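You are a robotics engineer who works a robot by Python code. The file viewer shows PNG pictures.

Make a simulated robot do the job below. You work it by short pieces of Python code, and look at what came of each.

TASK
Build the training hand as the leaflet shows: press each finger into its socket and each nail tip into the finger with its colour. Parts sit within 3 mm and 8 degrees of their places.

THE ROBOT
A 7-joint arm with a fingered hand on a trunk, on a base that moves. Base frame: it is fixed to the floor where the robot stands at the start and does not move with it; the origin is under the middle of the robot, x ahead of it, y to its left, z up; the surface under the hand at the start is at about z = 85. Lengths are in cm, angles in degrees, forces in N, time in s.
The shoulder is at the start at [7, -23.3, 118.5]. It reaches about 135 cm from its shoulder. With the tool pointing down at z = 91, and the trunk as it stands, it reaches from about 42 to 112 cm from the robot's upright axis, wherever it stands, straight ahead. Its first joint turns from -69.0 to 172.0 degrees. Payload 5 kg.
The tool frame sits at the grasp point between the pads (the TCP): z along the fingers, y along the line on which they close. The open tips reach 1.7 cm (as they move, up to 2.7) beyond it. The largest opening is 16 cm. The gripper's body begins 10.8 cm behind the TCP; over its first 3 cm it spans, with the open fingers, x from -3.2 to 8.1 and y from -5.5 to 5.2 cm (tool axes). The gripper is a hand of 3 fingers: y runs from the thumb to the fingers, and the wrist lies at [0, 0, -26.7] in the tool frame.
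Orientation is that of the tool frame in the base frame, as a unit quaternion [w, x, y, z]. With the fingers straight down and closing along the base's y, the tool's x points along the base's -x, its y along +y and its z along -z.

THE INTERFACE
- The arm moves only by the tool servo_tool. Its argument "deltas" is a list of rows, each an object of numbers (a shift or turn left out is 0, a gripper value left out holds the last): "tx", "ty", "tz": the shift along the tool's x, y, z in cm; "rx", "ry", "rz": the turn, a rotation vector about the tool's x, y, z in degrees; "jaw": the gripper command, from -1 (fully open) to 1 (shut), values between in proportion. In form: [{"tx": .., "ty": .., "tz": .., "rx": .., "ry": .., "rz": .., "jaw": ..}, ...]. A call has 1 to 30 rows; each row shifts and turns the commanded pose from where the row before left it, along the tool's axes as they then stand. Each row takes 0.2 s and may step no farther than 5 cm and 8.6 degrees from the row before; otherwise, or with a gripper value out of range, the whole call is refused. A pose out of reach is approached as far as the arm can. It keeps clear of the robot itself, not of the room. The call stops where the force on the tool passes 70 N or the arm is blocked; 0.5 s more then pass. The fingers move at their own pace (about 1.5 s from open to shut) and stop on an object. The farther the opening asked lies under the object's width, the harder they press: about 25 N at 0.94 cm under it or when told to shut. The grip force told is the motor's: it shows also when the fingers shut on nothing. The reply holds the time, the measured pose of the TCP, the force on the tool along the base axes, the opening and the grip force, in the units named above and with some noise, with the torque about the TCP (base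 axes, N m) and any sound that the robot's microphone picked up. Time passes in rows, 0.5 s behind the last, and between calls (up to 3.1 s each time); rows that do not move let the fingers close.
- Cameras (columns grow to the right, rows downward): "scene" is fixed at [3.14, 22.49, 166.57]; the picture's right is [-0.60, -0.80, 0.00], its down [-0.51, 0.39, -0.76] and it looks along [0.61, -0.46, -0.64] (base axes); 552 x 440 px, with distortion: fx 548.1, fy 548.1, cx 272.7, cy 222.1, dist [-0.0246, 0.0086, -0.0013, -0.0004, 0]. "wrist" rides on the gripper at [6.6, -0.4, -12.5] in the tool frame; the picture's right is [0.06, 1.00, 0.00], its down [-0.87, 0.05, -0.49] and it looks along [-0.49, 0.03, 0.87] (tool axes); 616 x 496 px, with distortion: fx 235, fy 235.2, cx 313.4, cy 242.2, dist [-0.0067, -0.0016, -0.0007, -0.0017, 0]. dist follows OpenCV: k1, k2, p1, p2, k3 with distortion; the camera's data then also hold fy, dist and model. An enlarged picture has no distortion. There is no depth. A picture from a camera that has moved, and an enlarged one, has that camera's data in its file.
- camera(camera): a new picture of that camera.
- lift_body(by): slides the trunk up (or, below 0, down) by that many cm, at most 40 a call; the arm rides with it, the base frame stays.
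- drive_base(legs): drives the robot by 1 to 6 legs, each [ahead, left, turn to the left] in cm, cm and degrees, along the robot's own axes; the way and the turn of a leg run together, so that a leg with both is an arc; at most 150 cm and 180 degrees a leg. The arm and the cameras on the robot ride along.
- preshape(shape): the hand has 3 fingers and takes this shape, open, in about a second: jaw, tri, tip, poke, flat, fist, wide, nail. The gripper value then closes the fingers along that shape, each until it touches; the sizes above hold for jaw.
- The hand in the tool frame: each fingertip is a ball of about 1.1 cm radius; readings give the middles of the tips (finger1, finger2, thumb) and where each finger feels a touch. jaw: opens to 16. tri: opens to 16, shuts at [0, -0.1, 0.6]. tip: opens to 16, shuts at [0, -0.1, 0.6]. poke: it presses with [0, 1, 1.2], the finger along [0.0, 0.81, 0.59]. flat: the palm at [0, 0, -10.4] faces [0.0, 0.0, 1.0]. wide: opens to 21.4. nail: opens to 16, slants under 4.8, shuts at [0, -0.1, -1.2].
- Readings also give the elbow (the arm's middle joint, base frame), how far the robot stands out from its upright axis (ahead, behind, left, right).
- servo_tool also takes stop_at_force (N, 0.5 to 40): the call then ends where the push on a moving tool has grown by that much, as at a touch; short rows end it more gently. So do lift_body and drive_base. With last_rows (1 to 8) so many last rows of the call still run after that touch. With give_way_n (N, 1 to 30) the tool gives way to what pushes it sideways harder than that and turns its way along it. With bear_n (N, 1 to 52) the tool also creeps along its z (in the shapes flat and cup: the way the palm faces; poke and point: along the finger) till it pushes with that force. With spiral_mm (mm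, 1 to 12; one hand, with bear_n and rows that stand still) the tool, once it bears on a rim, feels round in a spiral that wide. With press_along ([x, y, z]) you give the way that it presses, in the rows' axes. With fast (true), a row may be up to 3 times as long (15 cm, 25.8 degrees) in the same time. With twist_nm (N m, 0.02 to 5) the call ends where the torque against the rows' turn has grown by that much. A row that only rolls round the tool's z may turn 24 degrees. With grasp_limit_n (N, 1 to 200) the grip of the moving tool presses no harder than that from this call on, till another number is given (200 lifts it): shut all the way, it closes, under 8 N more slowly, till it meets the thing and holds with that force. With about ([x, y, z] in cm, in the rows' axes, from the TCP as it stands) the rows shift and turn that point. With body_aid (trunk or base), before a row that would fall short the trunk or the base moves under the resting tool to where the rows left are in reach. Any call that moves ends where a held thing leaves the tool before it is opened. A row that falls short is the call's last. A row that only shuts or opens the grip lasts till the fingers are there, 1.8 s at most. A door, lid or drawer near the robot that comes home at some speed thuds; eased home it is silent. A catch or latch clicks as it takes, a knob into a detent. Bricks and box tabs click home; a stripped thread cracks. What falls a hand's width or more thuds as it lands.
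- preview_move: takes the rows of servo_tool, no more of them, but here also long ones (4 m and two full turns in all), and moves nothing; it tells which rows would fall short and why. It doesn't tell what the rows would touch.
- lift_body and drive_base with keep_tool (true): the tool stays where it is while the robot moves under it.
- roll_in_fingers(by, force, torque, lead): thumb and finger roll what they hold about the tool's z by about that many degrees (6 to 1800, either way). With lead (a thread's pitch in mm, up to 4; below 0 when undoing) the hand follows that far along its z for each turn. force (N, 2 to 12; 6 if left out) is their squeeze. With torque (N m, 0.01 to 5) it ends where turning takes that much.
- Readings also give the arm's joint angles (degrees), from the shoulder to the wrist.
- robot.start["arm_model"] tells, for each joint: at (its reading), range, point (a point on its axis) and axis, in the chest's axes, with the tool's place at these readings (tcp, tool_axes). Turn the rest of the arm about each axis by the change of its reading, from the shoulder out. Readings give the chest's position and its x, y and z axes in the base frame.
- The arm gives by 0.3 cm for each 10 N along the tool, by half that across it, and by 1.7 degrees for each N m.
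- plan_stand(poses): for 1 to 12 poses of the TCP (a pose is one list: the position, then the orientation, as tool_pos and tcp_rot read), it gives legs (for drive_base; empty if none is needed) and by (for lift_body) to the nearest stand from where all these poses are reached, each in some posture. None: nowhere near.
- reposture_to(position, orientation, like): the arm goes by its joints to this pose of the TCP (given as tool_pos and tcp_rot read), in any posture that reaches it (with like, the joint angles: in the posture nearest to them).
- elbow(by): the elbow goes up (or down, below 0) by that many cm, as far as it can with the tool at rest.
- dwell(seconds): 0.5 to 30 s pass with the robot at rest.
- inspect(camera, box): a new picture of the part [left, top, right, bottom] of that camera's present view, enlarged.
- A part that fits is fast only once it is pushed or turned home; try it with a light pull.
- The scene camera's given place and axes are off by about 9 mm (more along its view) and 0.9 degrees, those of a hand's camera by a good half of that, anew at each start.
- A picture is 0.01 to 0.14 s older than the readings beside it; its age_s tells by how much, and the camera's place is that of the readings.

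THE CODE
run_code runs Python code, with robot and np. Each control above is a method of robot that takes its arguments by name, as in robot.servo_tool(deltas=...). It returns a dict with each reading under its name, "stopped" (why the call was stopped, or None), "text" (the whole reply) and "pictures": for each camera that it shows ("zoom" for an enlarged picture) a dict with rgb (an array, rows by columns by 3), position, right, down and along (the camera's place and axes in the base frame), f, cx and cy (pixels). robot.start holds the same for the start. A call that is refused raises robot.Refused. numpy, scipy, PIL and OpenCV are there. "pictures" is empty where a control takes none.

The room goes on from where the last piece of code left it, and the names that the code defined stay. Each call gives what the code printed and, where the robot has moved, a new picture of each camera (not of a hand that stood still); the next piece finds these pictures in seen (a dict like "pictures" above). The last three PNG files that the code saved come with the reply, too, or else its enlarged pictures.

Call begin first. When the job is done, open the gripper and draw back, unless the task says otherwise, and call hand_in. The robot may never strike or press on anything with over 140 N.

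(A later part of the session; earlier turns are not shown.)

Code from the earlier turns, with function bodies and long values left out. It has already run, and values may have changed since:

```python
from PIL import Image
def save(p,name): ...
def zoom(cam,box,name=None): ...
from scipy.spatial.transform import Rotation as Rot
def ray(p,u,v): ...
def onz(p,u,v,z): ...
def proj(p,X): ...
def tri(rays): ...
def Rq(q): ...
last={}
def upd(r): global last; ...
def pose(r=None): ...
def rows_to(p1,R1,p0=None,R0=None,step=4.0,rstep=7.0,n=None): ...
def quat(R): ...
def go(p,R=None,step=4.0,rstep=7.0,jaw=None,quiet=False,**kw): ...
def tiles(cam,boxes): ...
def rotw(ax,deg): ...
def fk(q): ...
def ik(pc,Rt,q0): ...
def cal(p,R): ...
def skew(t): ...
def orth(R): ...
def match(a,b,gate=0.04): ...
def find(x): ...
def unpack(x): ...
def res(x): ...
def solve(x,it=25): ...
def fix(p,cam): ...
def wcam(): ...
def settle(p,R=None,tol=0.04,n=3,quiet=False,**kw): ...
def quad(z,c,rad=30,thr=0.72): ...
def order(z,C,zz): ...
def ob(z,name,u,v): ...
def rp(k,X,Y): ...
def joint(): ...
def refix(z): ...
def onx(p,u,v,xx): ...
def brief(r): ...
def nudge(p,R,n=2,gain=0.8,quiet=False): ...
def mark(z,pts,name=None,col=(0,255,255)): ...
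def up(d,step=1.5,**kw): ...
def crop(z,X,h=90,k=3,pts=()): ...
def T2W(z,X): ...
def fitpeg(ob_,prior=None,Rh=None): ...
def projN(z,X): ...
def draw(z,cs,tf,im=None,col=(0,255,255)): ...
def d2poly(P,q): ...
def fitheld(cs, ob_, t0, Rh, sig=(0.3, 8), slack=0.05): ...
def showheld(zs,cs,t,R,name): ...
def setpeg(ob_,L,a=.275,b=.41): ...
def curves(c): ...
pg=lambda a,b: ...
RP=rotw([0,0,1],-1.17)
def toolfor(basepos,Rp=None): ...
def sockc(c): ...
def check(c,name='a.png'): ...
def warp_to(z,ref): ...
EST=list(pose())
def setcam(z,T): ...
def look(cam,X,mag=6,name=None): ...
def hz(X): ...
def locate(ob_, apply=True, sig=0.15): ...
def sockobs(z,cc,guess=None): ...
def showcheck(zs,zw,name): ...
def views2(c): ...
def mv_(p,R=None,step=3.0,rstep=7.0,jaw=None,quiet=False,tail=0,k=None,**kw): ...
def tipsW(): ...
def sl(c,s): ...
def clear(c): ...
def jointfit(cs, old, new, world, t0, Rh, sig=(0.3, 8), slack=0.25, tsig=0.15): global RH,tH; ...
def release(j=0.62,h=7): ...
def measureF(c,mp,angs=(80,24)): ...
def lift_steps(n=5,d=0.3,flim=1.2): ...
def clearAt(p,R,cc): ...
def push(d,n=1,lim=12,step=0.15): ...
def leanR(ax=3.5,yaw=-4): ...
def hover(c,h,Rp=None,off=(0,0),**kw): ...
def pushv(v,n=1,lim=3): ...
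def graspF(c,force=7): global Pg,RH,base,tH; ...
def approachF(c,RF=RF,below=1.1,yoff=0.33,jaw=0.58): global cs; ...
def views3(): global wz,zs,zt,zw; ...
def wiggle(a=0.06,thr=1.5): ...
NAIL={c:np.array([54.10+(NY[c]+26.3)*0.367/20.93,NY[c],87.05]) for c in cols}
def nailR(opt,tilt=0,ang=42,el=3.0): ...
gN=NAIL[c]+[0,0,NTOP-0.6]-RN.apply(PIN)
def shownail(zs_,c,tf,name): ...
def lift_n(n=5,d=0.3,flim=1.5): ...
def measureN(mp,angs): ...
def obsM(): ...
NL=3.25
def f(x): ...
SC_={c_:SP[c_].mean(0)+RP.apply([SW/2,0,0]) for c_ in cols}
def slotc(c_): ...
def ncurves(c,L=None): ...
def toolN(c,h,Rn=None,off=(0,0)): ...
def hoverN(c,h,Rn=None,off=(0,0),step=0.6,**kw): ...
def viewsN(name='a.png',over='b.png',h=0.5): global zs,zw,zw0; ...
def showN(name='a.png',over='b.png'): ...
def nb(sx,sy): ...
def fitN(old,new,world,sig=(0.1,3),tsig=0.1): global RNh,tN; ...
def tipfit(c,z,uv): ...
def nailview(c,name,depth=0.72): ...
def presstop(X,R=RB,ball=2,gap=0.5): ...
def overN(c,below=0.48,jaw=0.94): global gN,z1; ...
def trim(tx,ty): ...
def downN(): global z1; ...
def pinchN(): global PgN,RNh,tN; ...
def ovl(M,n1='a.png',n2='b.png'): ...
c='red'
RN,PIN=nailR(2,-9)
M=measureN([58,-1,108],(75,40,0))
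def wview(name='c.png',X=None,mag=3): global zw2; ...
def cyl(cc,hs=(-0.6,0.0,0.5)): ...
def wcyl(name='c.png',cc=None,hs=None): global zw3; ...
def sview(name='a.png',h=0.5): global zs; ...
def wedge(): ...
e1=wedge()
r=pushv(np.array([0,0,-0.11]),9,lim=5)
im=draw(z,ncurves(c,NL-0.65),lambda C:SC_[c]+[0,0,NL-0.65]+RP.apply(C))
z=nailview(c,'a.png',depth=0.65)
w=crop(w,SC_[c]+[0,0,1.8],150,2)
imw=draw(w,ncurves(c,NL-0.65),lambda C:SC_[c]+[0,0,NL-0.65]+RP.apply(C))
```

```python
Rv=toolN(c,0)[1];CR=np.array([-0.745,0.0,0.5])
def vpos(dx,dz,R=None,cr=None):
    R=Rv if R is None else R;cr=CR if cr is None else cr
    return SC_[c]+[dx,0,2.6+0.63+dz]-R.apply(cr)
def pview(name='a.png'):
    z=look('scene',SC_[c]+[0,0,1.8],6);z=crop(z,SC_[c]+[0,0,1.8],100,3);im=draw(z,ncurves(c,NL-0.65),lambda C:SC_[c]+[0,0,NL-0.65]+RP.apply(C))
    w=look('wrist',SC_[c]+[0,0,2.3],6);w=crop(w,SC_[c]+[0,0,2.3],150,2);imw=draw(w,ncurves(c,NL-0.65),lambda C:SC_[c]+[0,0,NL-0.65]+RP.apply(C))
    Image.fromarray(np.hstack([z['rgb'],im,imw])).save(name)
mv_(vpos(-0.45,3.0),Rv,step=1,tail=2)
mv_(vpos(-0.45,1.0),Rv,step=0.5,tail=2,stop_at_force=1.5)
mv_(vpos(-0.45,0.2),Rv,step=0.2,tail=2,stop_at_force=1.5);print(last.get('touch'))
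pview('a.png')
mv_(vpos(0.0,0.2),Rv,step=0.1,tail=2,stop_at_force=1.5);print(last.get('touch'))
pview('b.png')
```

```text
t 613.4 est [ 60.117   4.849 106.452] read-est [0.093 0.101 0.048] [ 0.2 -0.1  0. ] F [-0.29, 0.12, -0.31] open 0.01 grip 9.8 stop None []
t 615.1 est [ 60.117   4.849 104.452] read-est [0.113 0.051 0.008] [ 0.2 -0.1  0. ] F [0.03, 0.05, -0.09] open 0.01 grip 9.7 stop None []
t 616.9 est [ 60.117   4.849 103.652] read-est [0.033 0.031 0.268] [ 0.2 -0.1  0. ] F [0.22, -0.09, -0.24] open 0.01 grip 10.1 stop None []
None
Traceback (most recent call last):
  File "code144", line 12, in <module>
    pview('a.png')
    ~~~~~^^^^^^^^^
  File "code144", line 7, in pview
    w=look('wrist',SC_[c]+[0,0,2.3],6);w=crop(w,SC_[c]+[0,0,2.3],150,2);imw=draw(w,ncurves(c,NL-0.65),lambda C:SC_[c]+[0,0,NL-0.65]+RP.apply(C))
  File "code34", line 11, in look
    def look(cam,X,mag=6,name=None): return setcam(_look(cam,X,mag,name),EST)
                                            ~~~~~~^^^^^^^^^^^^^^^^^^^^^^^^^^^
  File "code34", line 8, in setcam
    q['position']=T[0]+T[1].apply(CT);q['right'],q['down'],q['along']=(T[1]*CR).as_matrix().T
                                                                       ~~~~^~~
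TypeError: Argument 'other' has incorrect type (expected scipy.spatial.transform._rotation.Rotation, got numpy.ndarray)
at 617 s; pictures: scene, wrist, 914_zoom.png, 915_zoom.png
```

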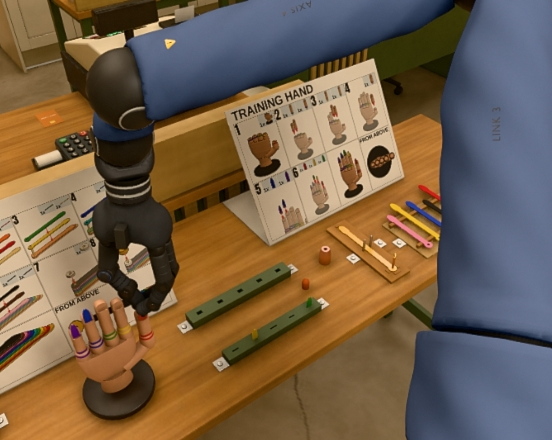

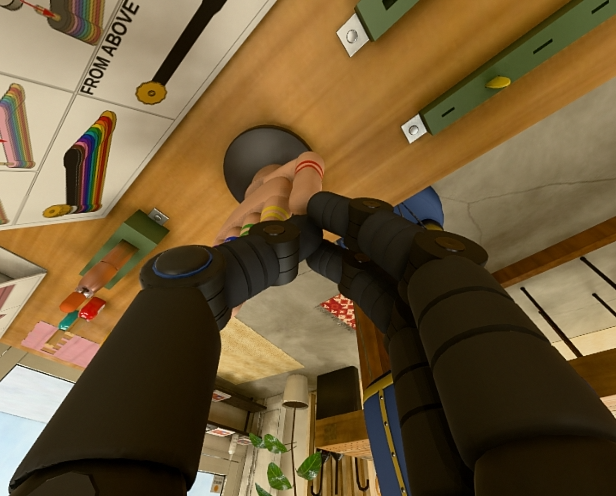

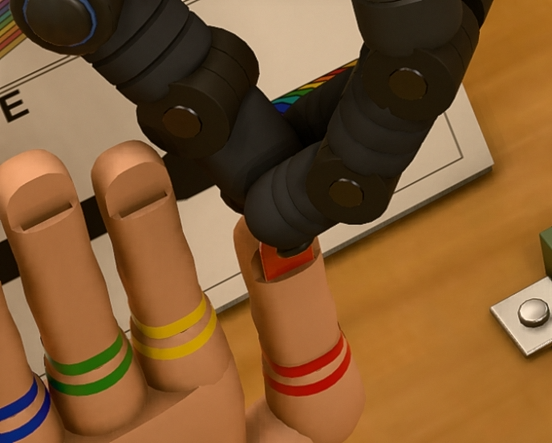

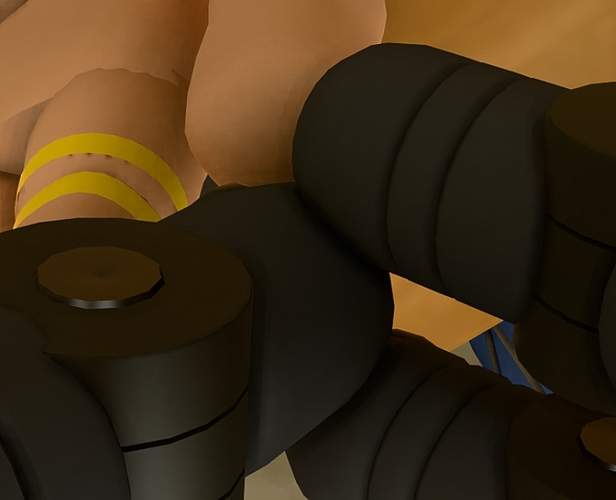

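```python
CREASE=np.array([-0.745,0.0,0.5])
q=M[3];CR=q['tool'][1].inv()*Rot.from_matrix(np.array([q['right'],q['down'],q['along']]).T)
q=e1;print((CR.inv()*q['tool'][1].inv()*Rot.from_matrix(np.array([q['right'],q['down'],q['along']]).T)).magnitude())
def vpos(dx,dz,R=None,cr=None):
    R=Rv if R is None else R;cr=CREASE if cr is None else cr
    return SC_[c]+[dx,0,2.6+0.63+dz]-R.apply(cr)
pview('a.png')
mv_(vpos(-0.05,0.15),Rv,step=0.1,tail=2,stop_at_force=1.5);print(last.get('touch'))
pview('b.png')
```

```text
1.693999886994383e-16
t 621.7 est [ 60.517   4.849 103.602] read-est [ 0.093 -0.039  0.098] [-0.2 -0.3 -0.1] F [0.03, -0.17, -0.22] open 0.01 grip 10.0 stop None []
None
at 622 s; pictures: scene, wrist, a.png, b.png
```

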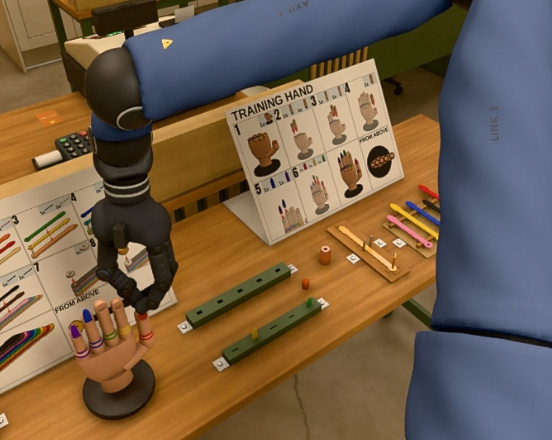

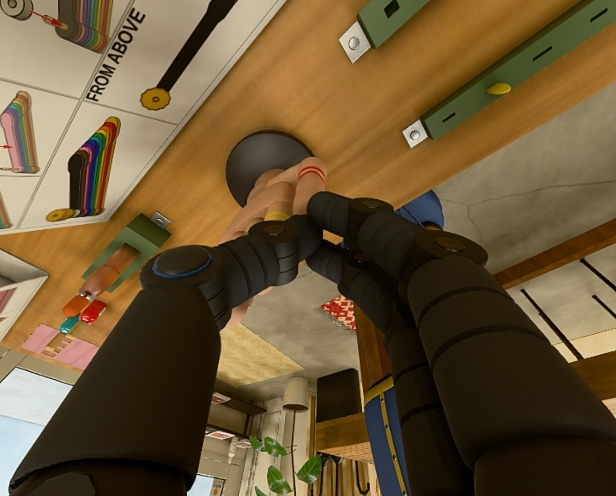

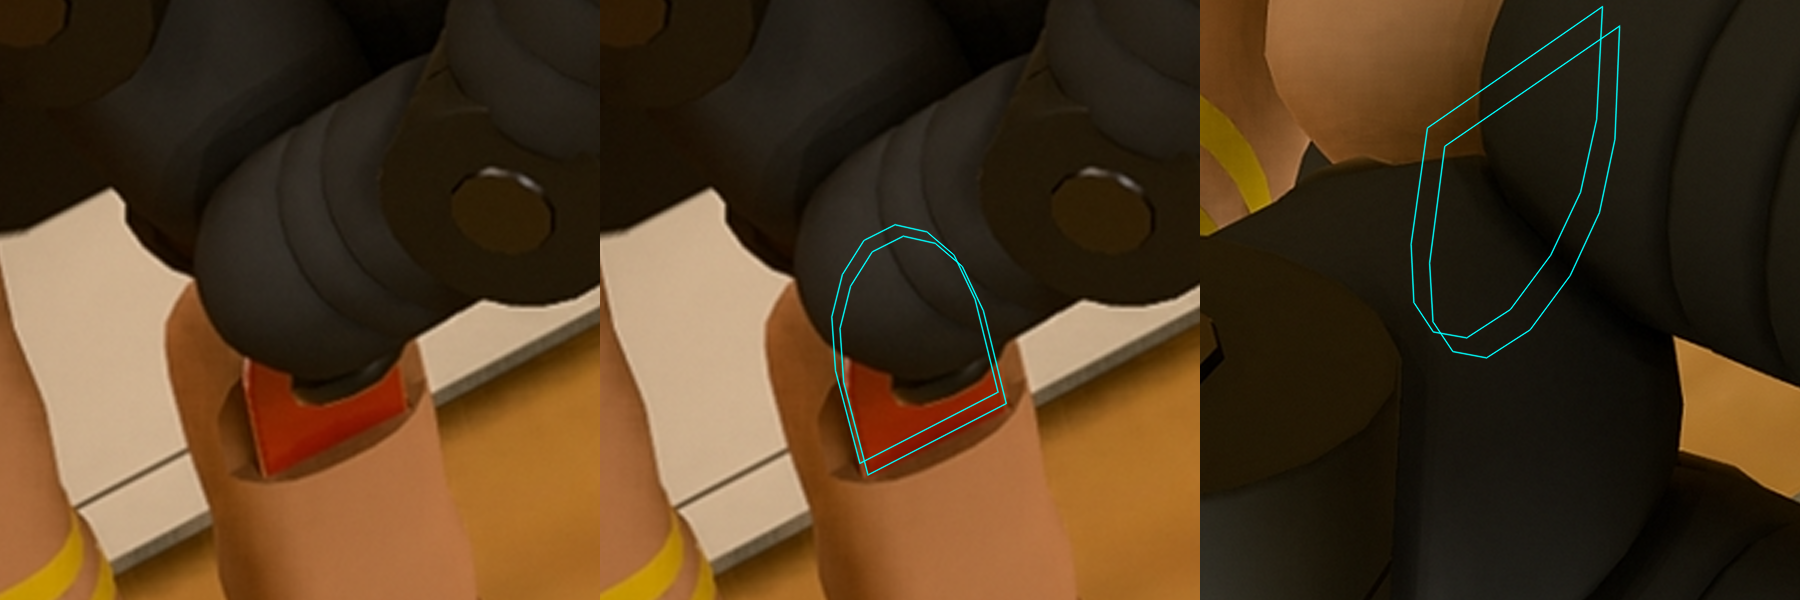

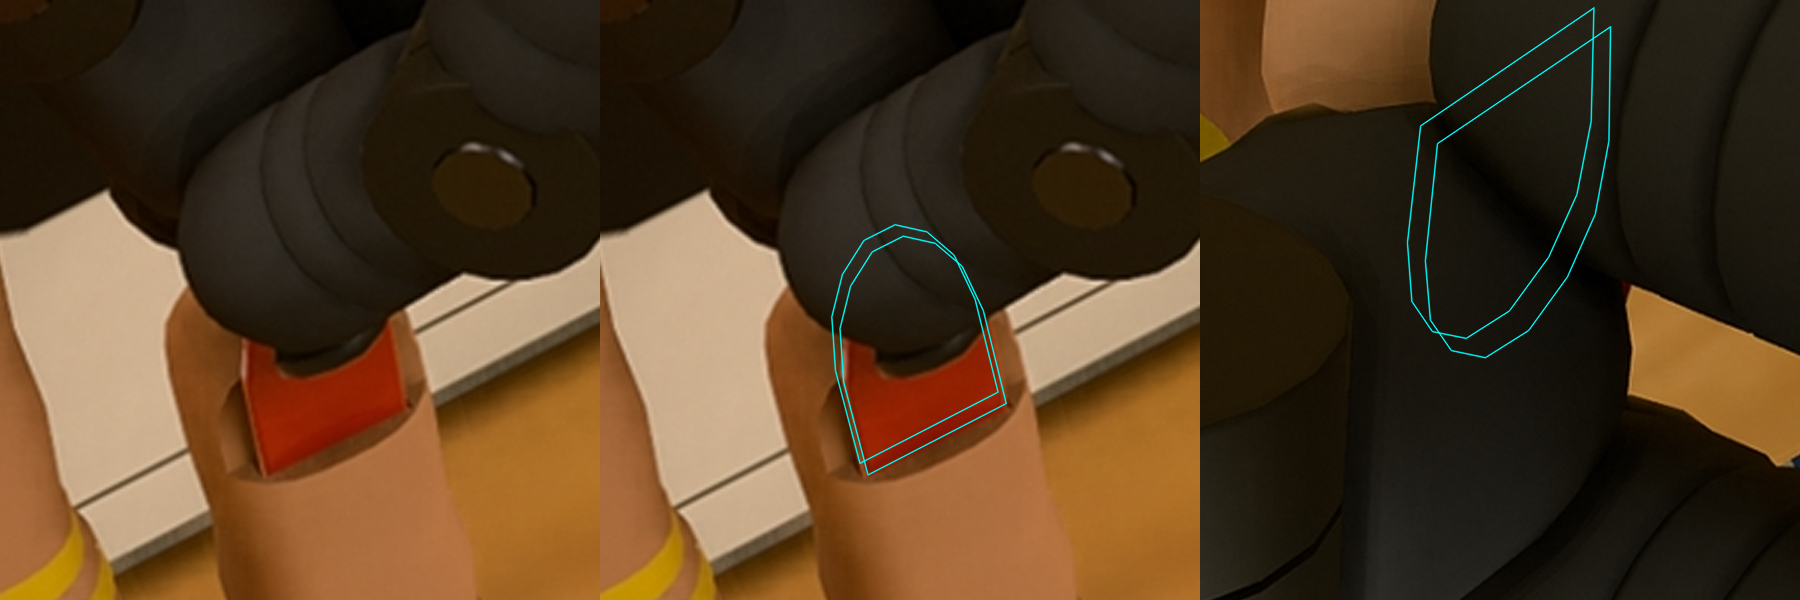

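```python
mv_(vpos(-0.42,0.15),Rv,step=0.15,tail=1,stop_at_force=1.5)
pushv(np.array([0,0,-0.11]),3,lim=0.7)
pview('a.png')
d0=EST[0].copy();mv_(d0+[0.37,0,0],Rv,step=0.08,tail=2,stop_at_force=1.5);print(last.get('touch'))
pview('b.png')
```

```text
t 624.8 est [ 60.147   4.849 103.602] read-est [-0.007  0.021  0.068] [-0.1 -0.3 -0.1] F [0.3, 0.4, -0.5] open 0.01 grip 10.1 stop None []
est [ 60.15   4.85 103.49] F [-0.14 -0.32  0.48] open 0.01 None None []
est [ 60.15   4.85 103.38] F [0.23 0.2  0.13] open 0.01 None None []
est [ 60.15   4.85 103.27] F [-0.16  0.42 -0.35] open 0.01 None None []
t 629.5 est [ 60.517   4.849 103.272] read-est [ 0.053 -0.089  0.058] [0.1 0.2 0. ] F [0.54, 0.41, -0.07] open 0.01 grip 5.7 stop None []
None
at 629 s; pictures: scene, wrist, a.png, b.png
```

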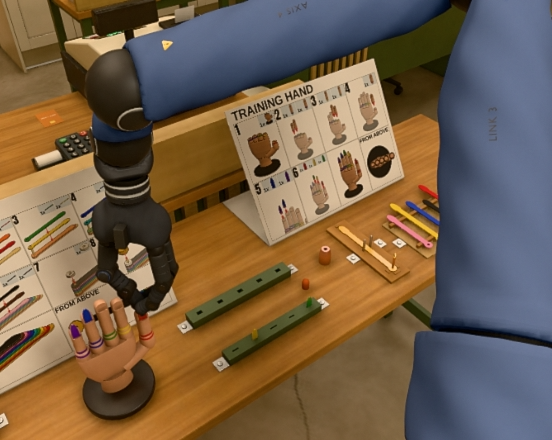

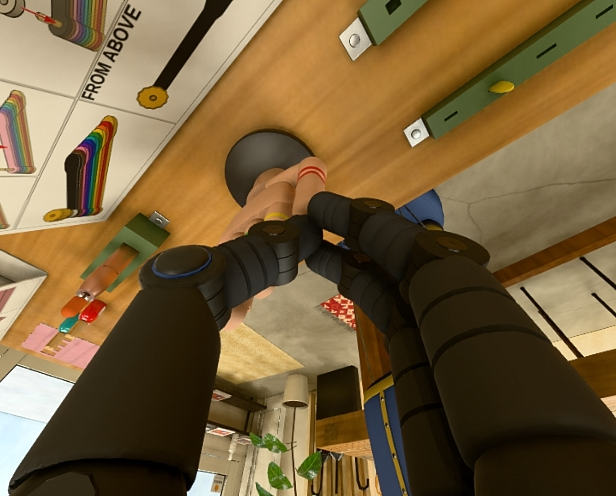

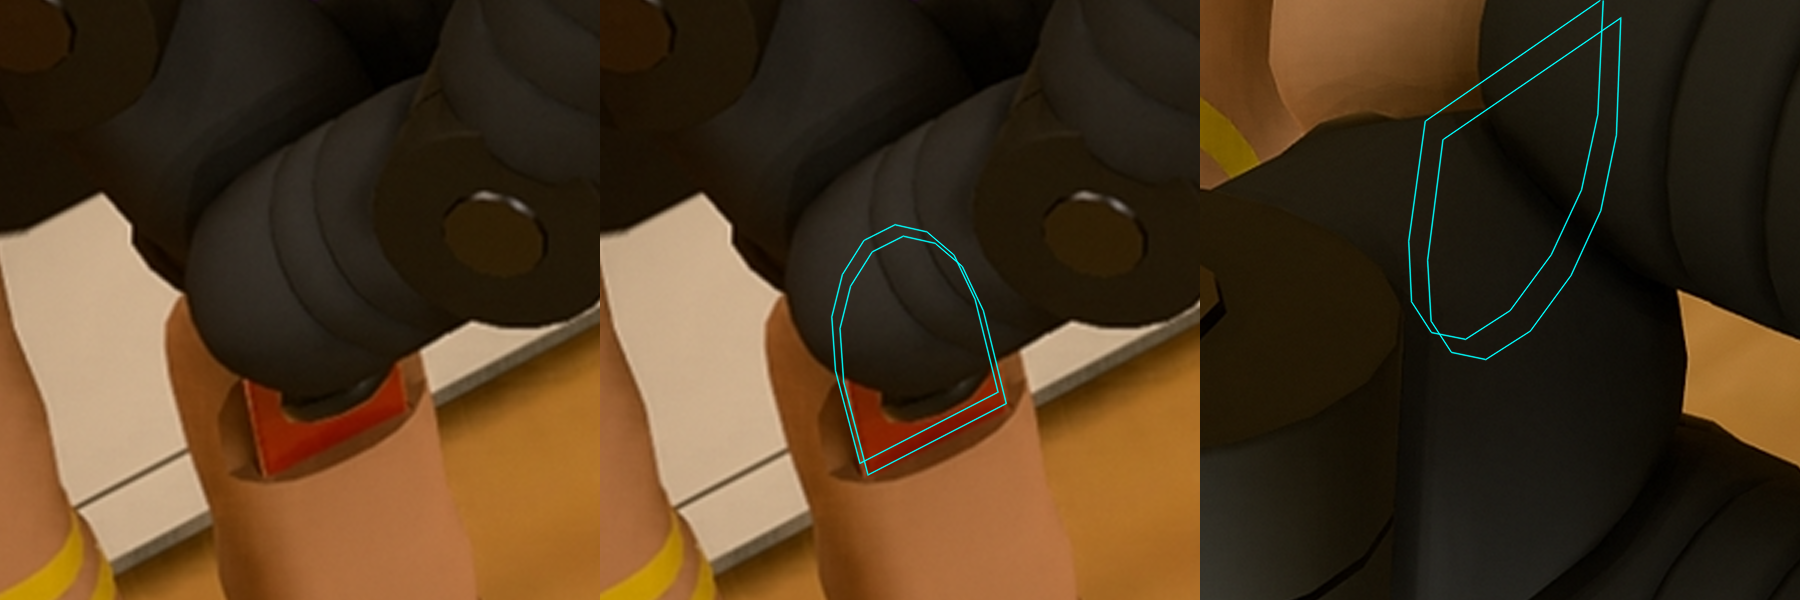

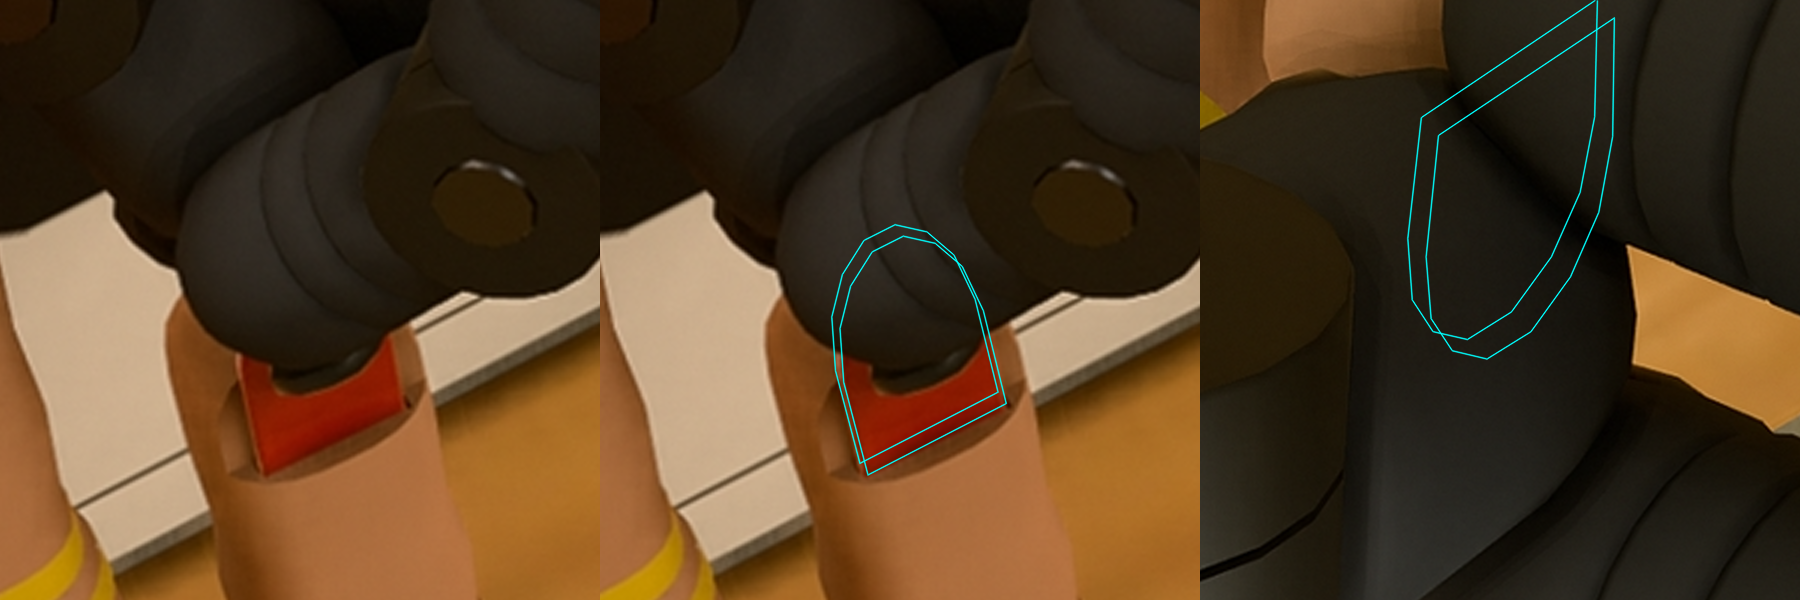

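```python
mv_(EST[0]+[0.06,0,0],Rv,tail=2,stop_at_force=1.5)
r=pushv(np.array([0,0,-0.09]),6,lim=2.5)
pview('a.png');print(last['fingertips'],last['finger_force'])
```

```text
t 630.2 est [ 60.577   4.849 103.272] read-est [-0.007 -0.089  0.058] [0.1 0.2 0. ] F [0.05, -0.12, 0.0] open 0.01 grip 6.8 stop None []
est [ 60.58   4.85 103.18] F [0.02 0.2  0.88] open 0.01 [None, [-0.74, 0.2, 1.2], None] None []
est [ 60.58   4.85 103.09] F [0.19 0.29 3.07] open 0.01 [None, [-0.78, 0.03, 1.22], None] None ['heard: snap']
[[1.51, 0.61, 0.54], [-1.48, 0.45, 0.55], [0.0, -0.39, 0.45]] 5.1
at 632 s; pictures: scene, wrist, a.png
```

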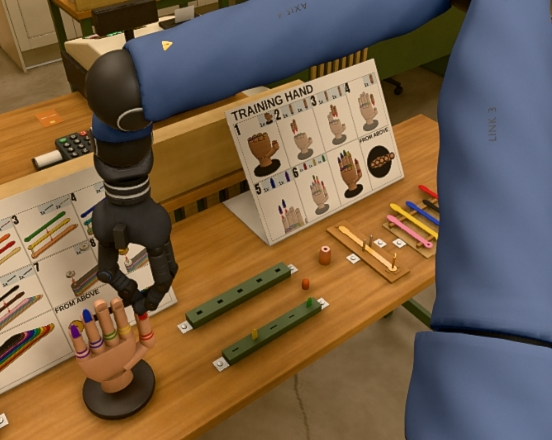

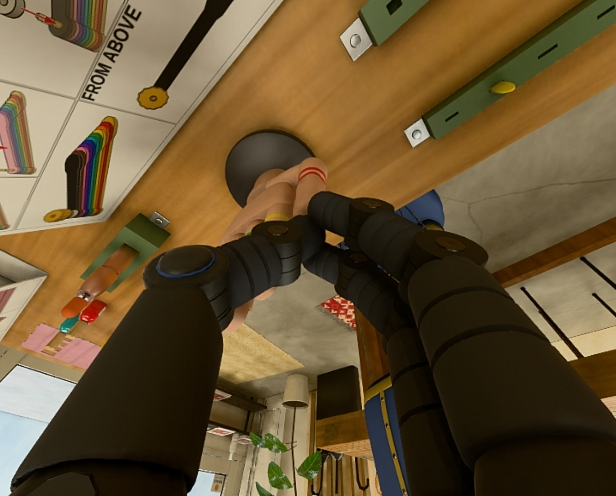

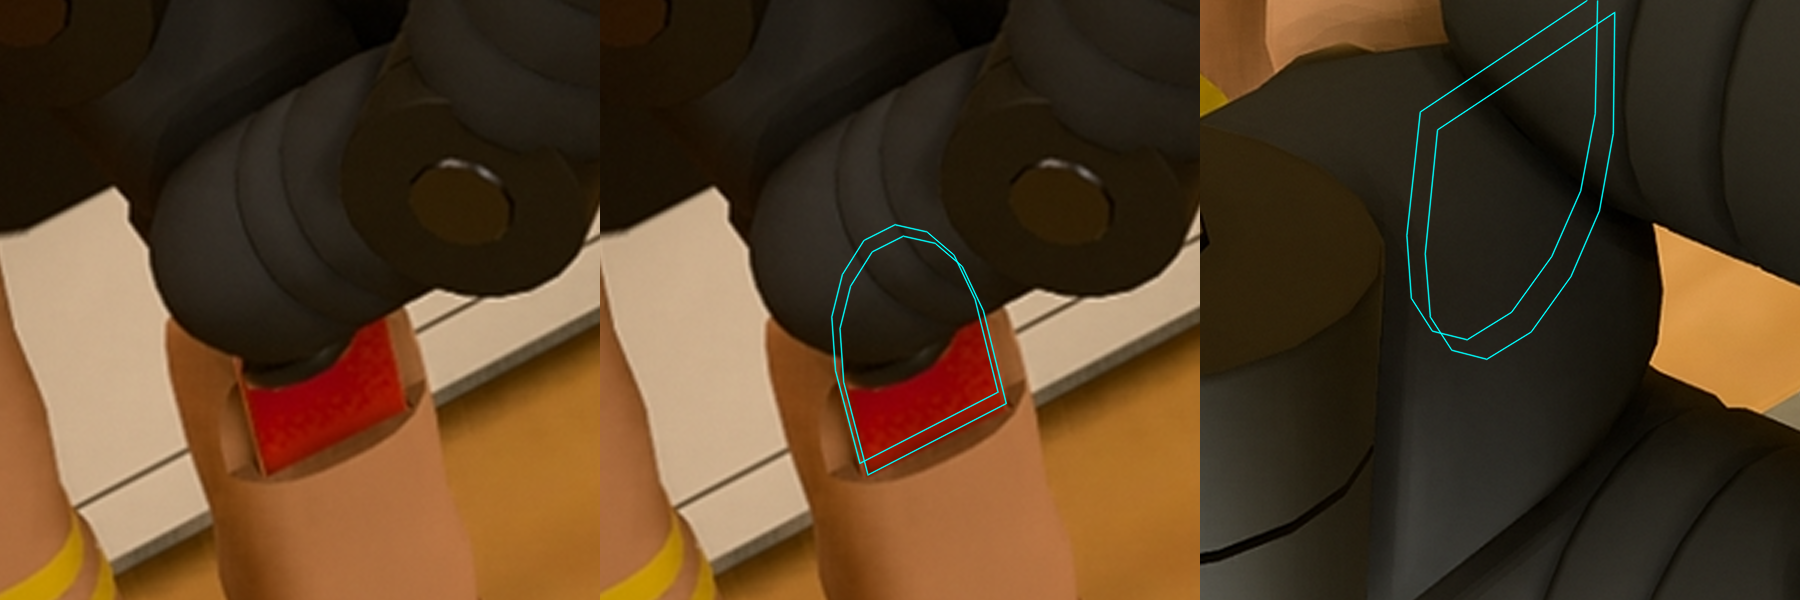

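```python
r=upd(robot.servo_tool(deltas=[{'jaw':0.9,'tz':-0.1},{'tx':0},{'tx':0}]));print(r['opening'],r.get('touch'),r['mean force']);EST[0]=EST[0]+EST[1].apply([0,0,-0.1])
mv_(EST[0]+[0,0,1.5],step=0.5,stop_at_force=2);mv_(EST[0]+[0,0,5],step=1,stop_at_force=2)
z=nailview(c,'a.png',depth=0.63)
w=look('wrist',SC_[c]+[0,0,1.8],6);w=crop(w,SC_[c]+[0,0,1.8],150,2);imw=draw(w,ncurves(c,NL-0.63),lambda C:SC_[c]+[0,0,NL-0.63]+RP.apply(C))
Image.fromarray(np.hstack([w['rgb'],imw])).save('b.png')
```

```text
0.72 None [0.3, 0.23, 0.08]
t 634.3 est [ 60.587   4.836 104.691] read-est [0.113 0.184 0.109] [0.1 0.1 0. ] F [0.0, 0.4, -0.6] open 0.72 grip 0.1 stop None []
t 636.7 est [ 60.57    4.873 109.757] read-est [-0.04   0.087  0.153] [ 0. -0.  0.] F [0.7, 0.4, -0.1] open 0.74 grip 0.0 stop None []
at 637 s; pictures: scene, wrist, a.png, b.png
```

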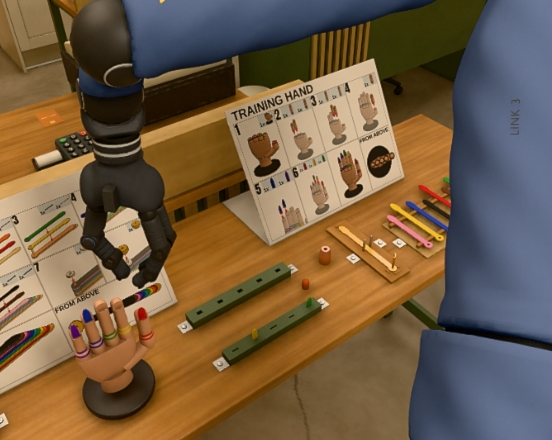

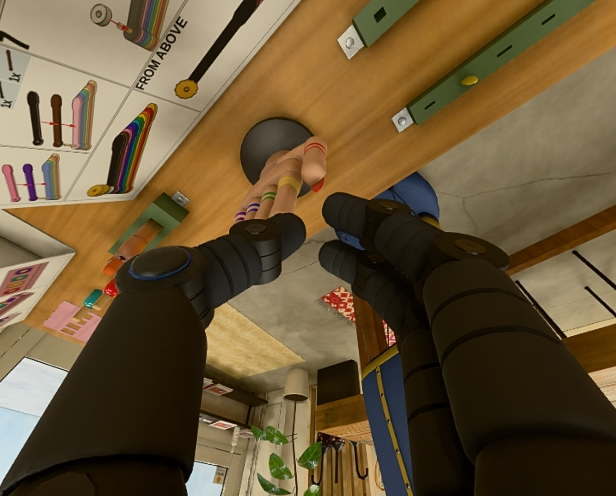

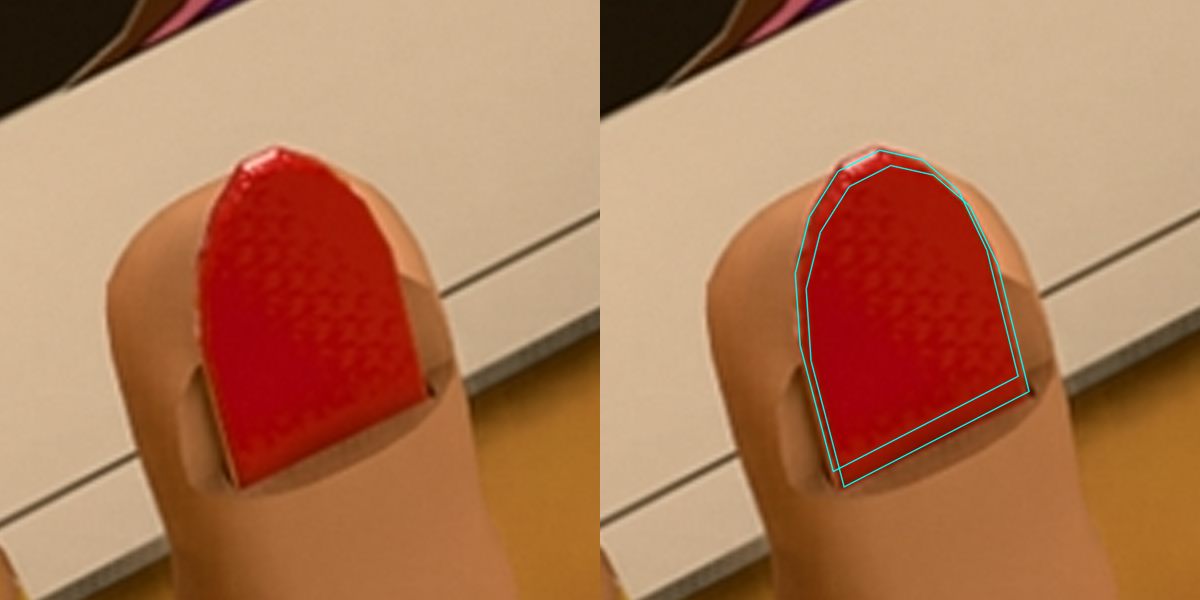

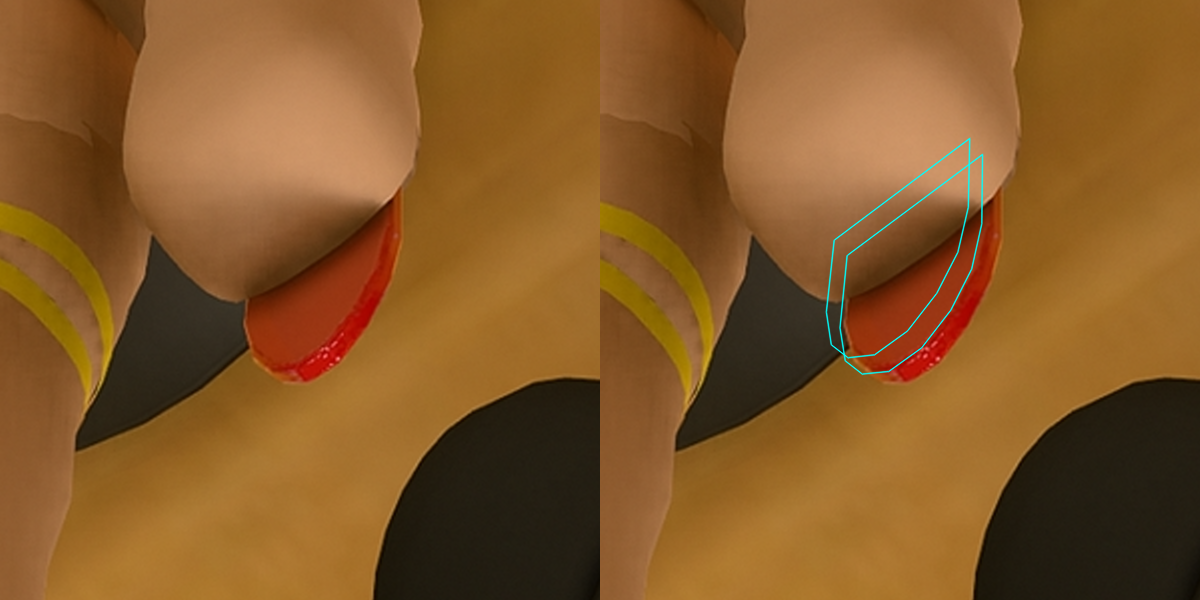

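```python
c='yellow'
RN,PIN=nailR(2,-2);PIN=np.array([-0.76,-0.02,0.47])
mv_([60,2,112],step=2)
overN(c,below=0.48,jaw=0.94)
```

```text
t 637.6 est [ 60.024   2.003 112.003] read-est [0.056 0.007 0.007] [0.2 0.  0. ] F [0.2, 0.0, -0.1] open 0.74 grip 0.2 stop None []
t 638.6 est [ 57.07   -6.015 113.03 ] read-est [ 0.07  -0.015  0.03 ] [-0.3 -0.1  0. ] F [-0.5, -0.2, 0.0] open 1.5 grip 0.2 stop None []
t 640.3 est [ 54.826 -12.257  98.627] read-est [-0.036 -0.013  0.033] [-0.3  0.1  0. ] F [-0.8, -0.1, 0.1] open 1.5 grip 0.0 stop None []
t 642.2 est [ 54.866 -12.237  91.777] read-est [ 0.004  0.007 -0.017] [-0.3  0.1  0. ] F [-0.12, -0.07, -0.62] open 0.43 grip 0.1 stop None []
[[1.5, 1.25, 0.59], [-1.47, 1.16, 0.59], [0.04, -1.36, 0.51]] [0.5, 115.9, -7.9, 130.7, -67.1, 18.1, -64.0]
at 642 s; pictures: scene, wrist, a.png
```

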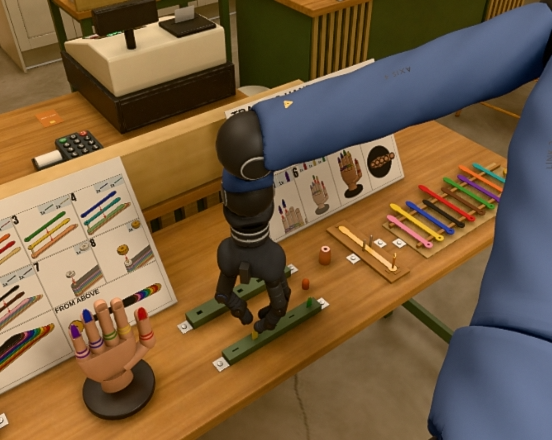

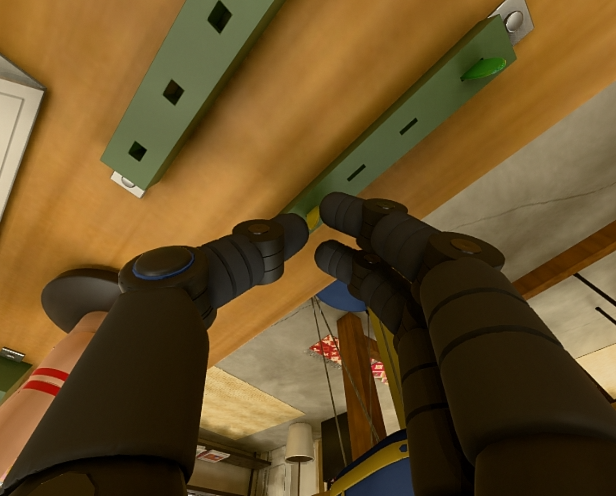

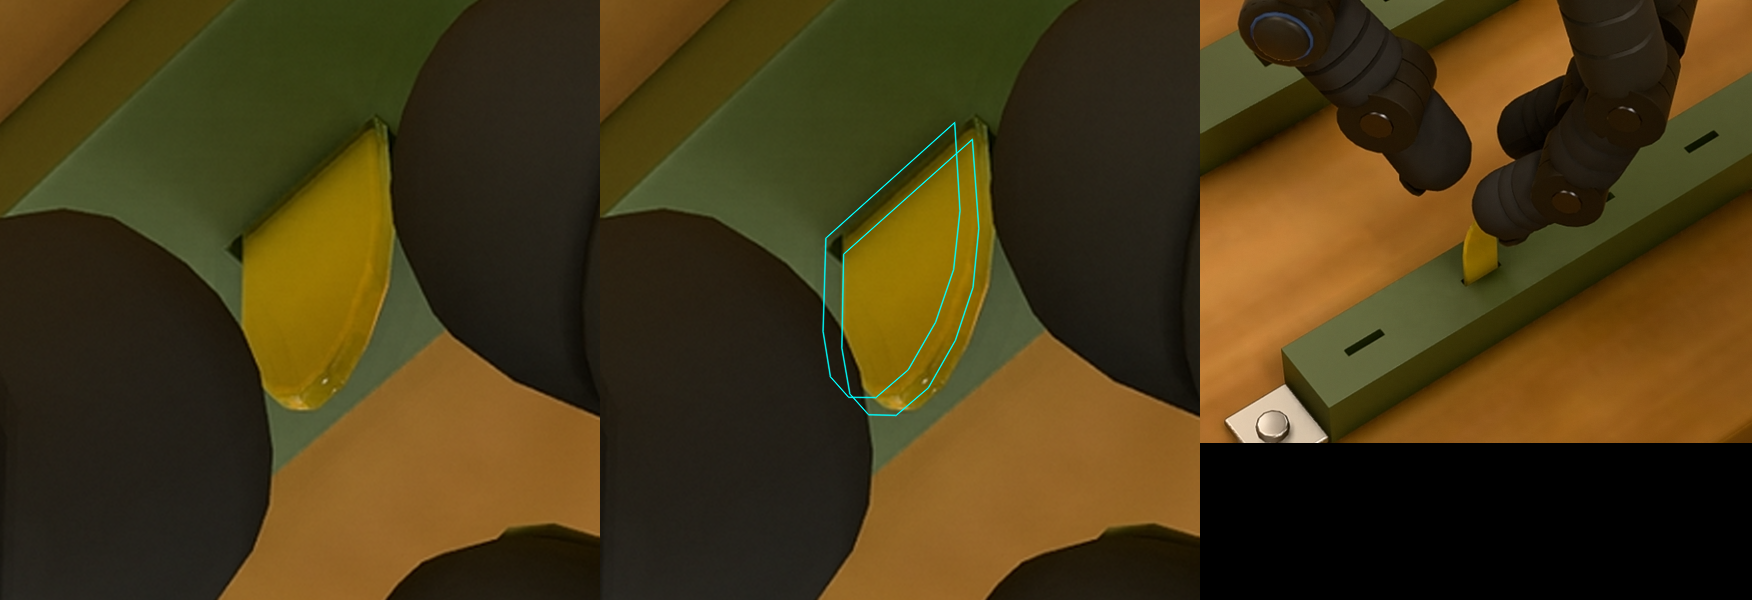

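```python
trim(0.02,0.1)
downN()
```

```text
t 643.0 est [ 54.862 -12.244  90.793] read-est [ 0.048 -0.116 -0.003] [ 0.3 -0.1  0.2] F [-0.4, -0.4, -0.3] open 0.43 grip 0.2 stop None []
t 644.8 est [ 54.862 -12.244  89.593] read-est [ 0.068 -0.056  0.097] [ 0.3 -0.1  0.2] F [-0.29, 0.17, -0.05] open 0.43 grip 0.0 stop None []
[[1.5, 1.25, 0.59], [-1.47, 1.16, 0.59], [0.04, -1.36, 0.51]] None
at 645 s; pictures: scene, wrist, a.png
```

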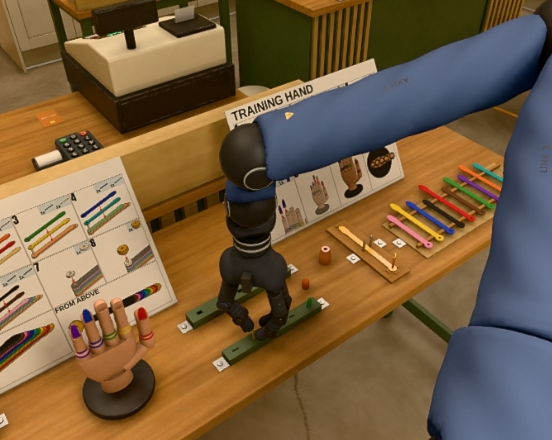

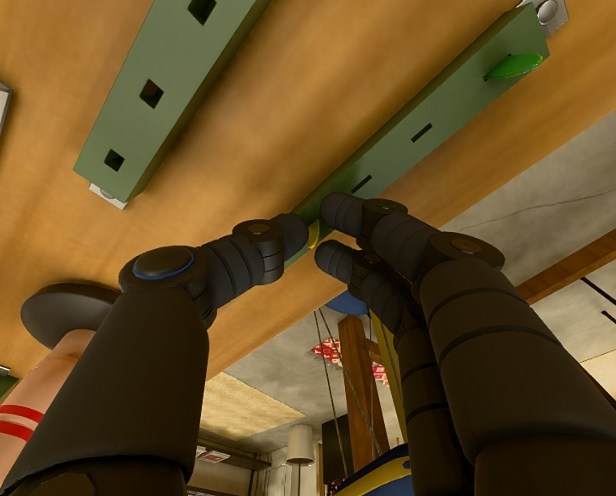

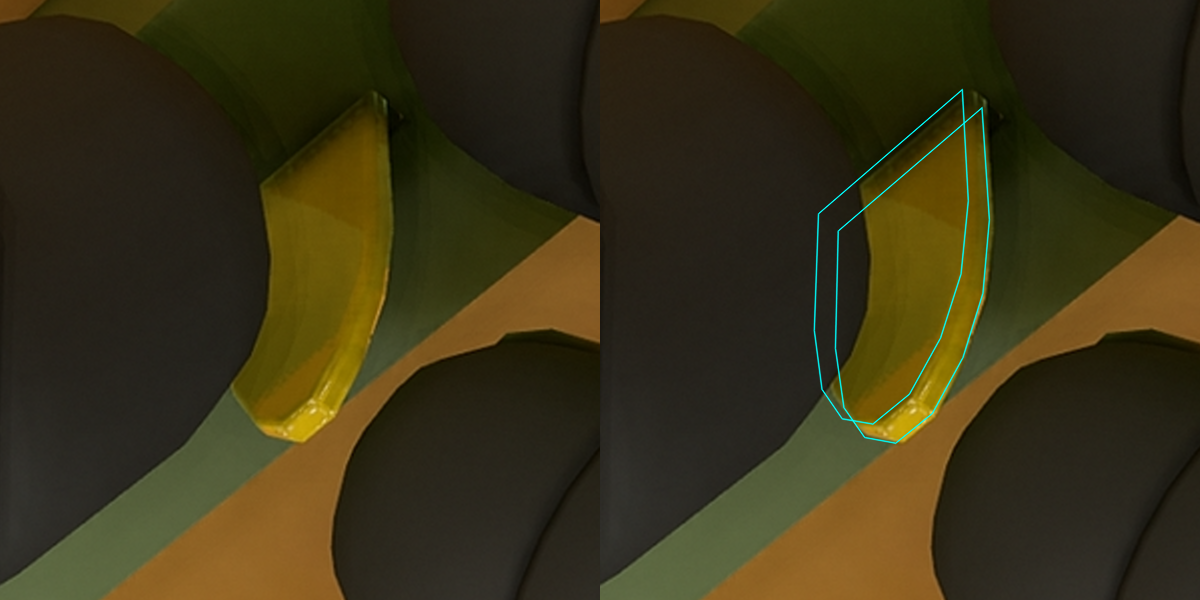

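```python
trim(0.0,0.03);EST[0]=EST[0]+[0,0,0.04];mv_(gN,RN,tail=2)
ok=pinchN();print(ok)
```

```text
t 645.5 est [ 54.862 -12.244  89.593] read-est [ 0.068 -0.056  0.097] [ 0.3 -0.1  0.2] F [0.0, -0.24, -0.01] open 0.43 grip 0.0 stop None []
0.0 4.5 [[1.51, 0.61, 0.49], [-1.51, 0.77, 0.61], [-0.05, -0.7, 0.44]] [None, [-0.96, 0.13, 0.53], [-0.07, 0.07, 0.41]] [-0.09, -0.26, 0.05]
89.81 [ 0.36 -0.22  0.1 ] 0.0 4.8 [None, [-0.92, 0.03, 0.59], [-0.11, 0.01, 0.55]] None
90.03 [-0.34  0.19 -0.1 ] 0.0 4.7 [None, [-0.9, 0.01, 0.38], [-0.16, -0.01, 0.49]] None
90.33 [-0.18  0.45  0.26] 0.0 5.1 [None, [-0.89, 0.14, 0.51], [-0.15, -0.07, 0.44]] None
90.63 [-0.23 -0.2  -0.2 ] 0.0 5.2 [None, [-0.88, 0.14, 0.53], [-0.18, -0.01, 0.42]] None
True
at 650 s; pictures: scene, wrist, a.png
```

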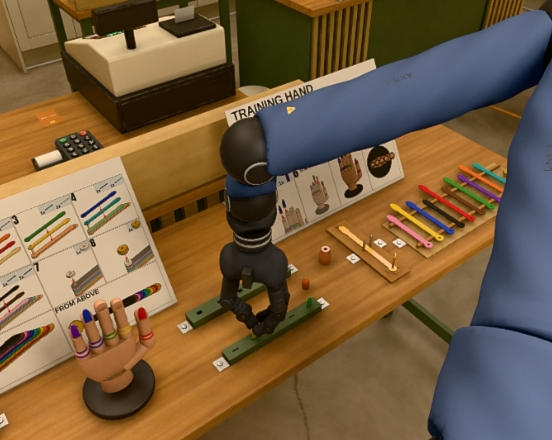

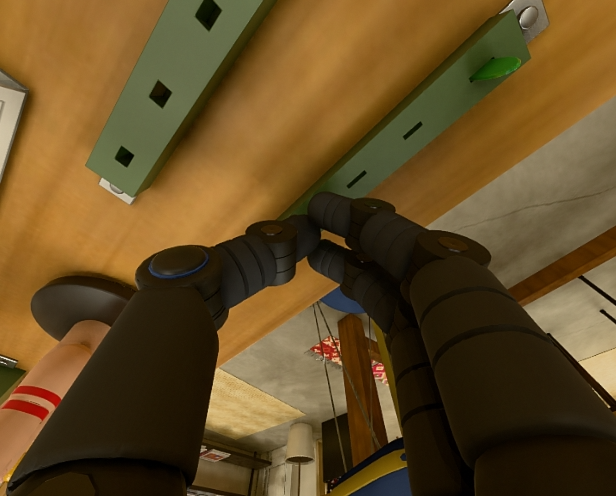

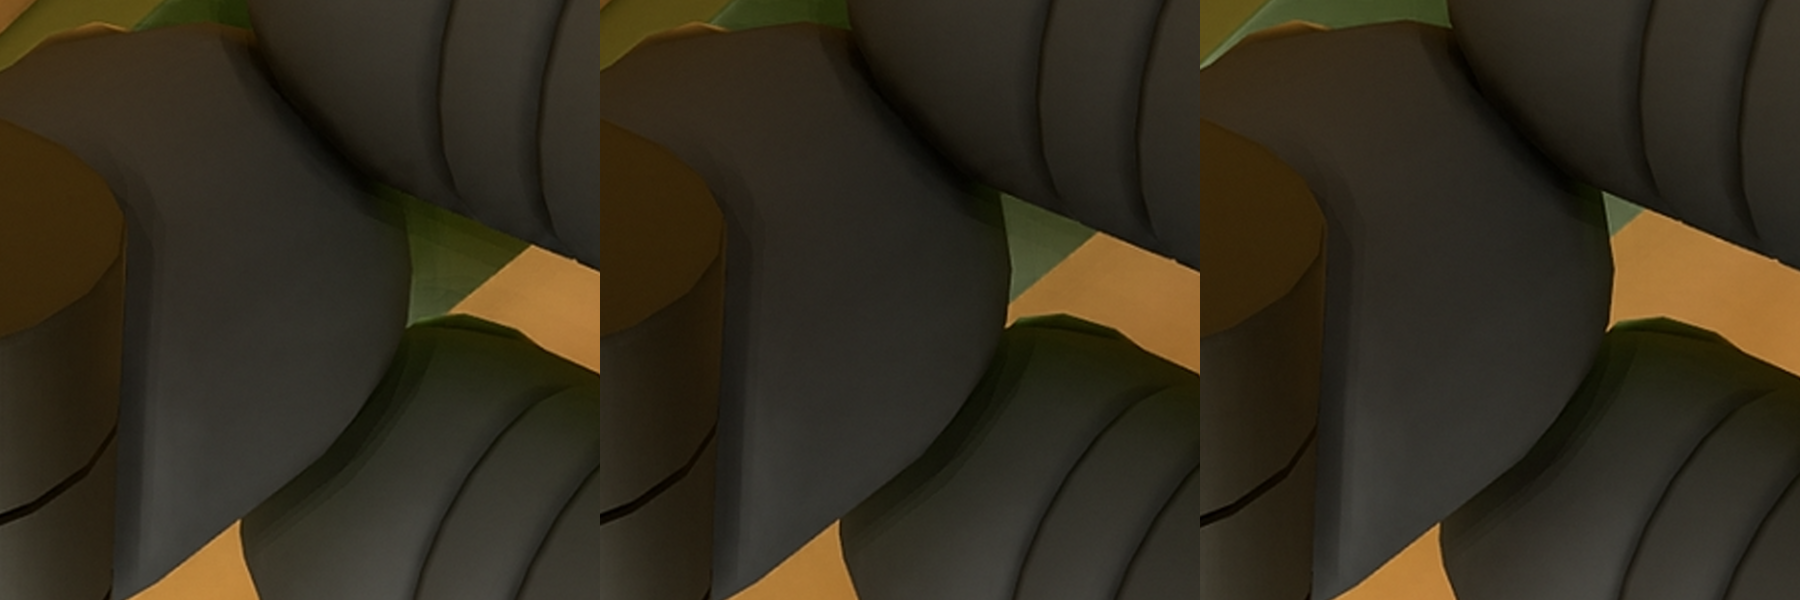

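```python
mv_(EST[0]+[0,0,3],step=0.8); print(last.get('touch'))
z=look('scene',NAIL[c]+[0,0,2.5],6);Image.fromarray(z['rgb']).save('c.png')
if last.get('touch'):
    mv_([57,-4,104],step=2); print(last.get('touch'))
    M=measureN([58,-1,108],(75,40,0)); print(last.get('touch'))
```

```text
t 651.5 est [ 54.853 -12.255  93.644] read-est [-0.023 -0.025  0.026] [-0.3  0.1  0. ] F [0.3, 0.2, -0.2] open 0.0 grip 5.2 stop None []
[None, [-0.86, 0.14, 0.47], [-0.21, -0.05, 0.5]]
t 653.4 est [ 57.01   -4.03  103.995] read-est [ 0.01  -0.03  -0.005] [-0.4  0.2 -0.1] F [0.4, -0.5, -0.3] open 0.0 grip 4.9 stop None []
[None, [-0.92, 0.08, 0.45], [-0.14, -0.01, 0.5]]
t 657.0 est [ 58.752  -0.629 108.432] read-est [0.038 0.039 0.008] [-0.1  0.2 -0.1] F [0.03, 0.0, 0.12] open 0.0 grip 5.3 stop None []
t 659.1 est [ 58.753  -1.119 108.452] read-est [-0.023  0.019  0.028] [ 0.  -0.1  0. ] F [-0.17, -0.16, -0.04] open 0.0 grip 4.7 stop None []
t 661.6 est [ 58.483  -1.602 108.432] read-est [-0.023  0.002  0.008] [-0.1 -0.3  0.1] F [0.22, 0.18, 0.21] open 0.0 grip 5.2 stop None []
[None, [-0.91, 0.04, 0.46], [-0.19, -0.06, 0.47]]
[None, [-0.91, 0.04, 0.46], [-0.19, -0.06, 0.47]]
at 662 s; pictures: scene, wrist, c.png, a.png, b.png
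```

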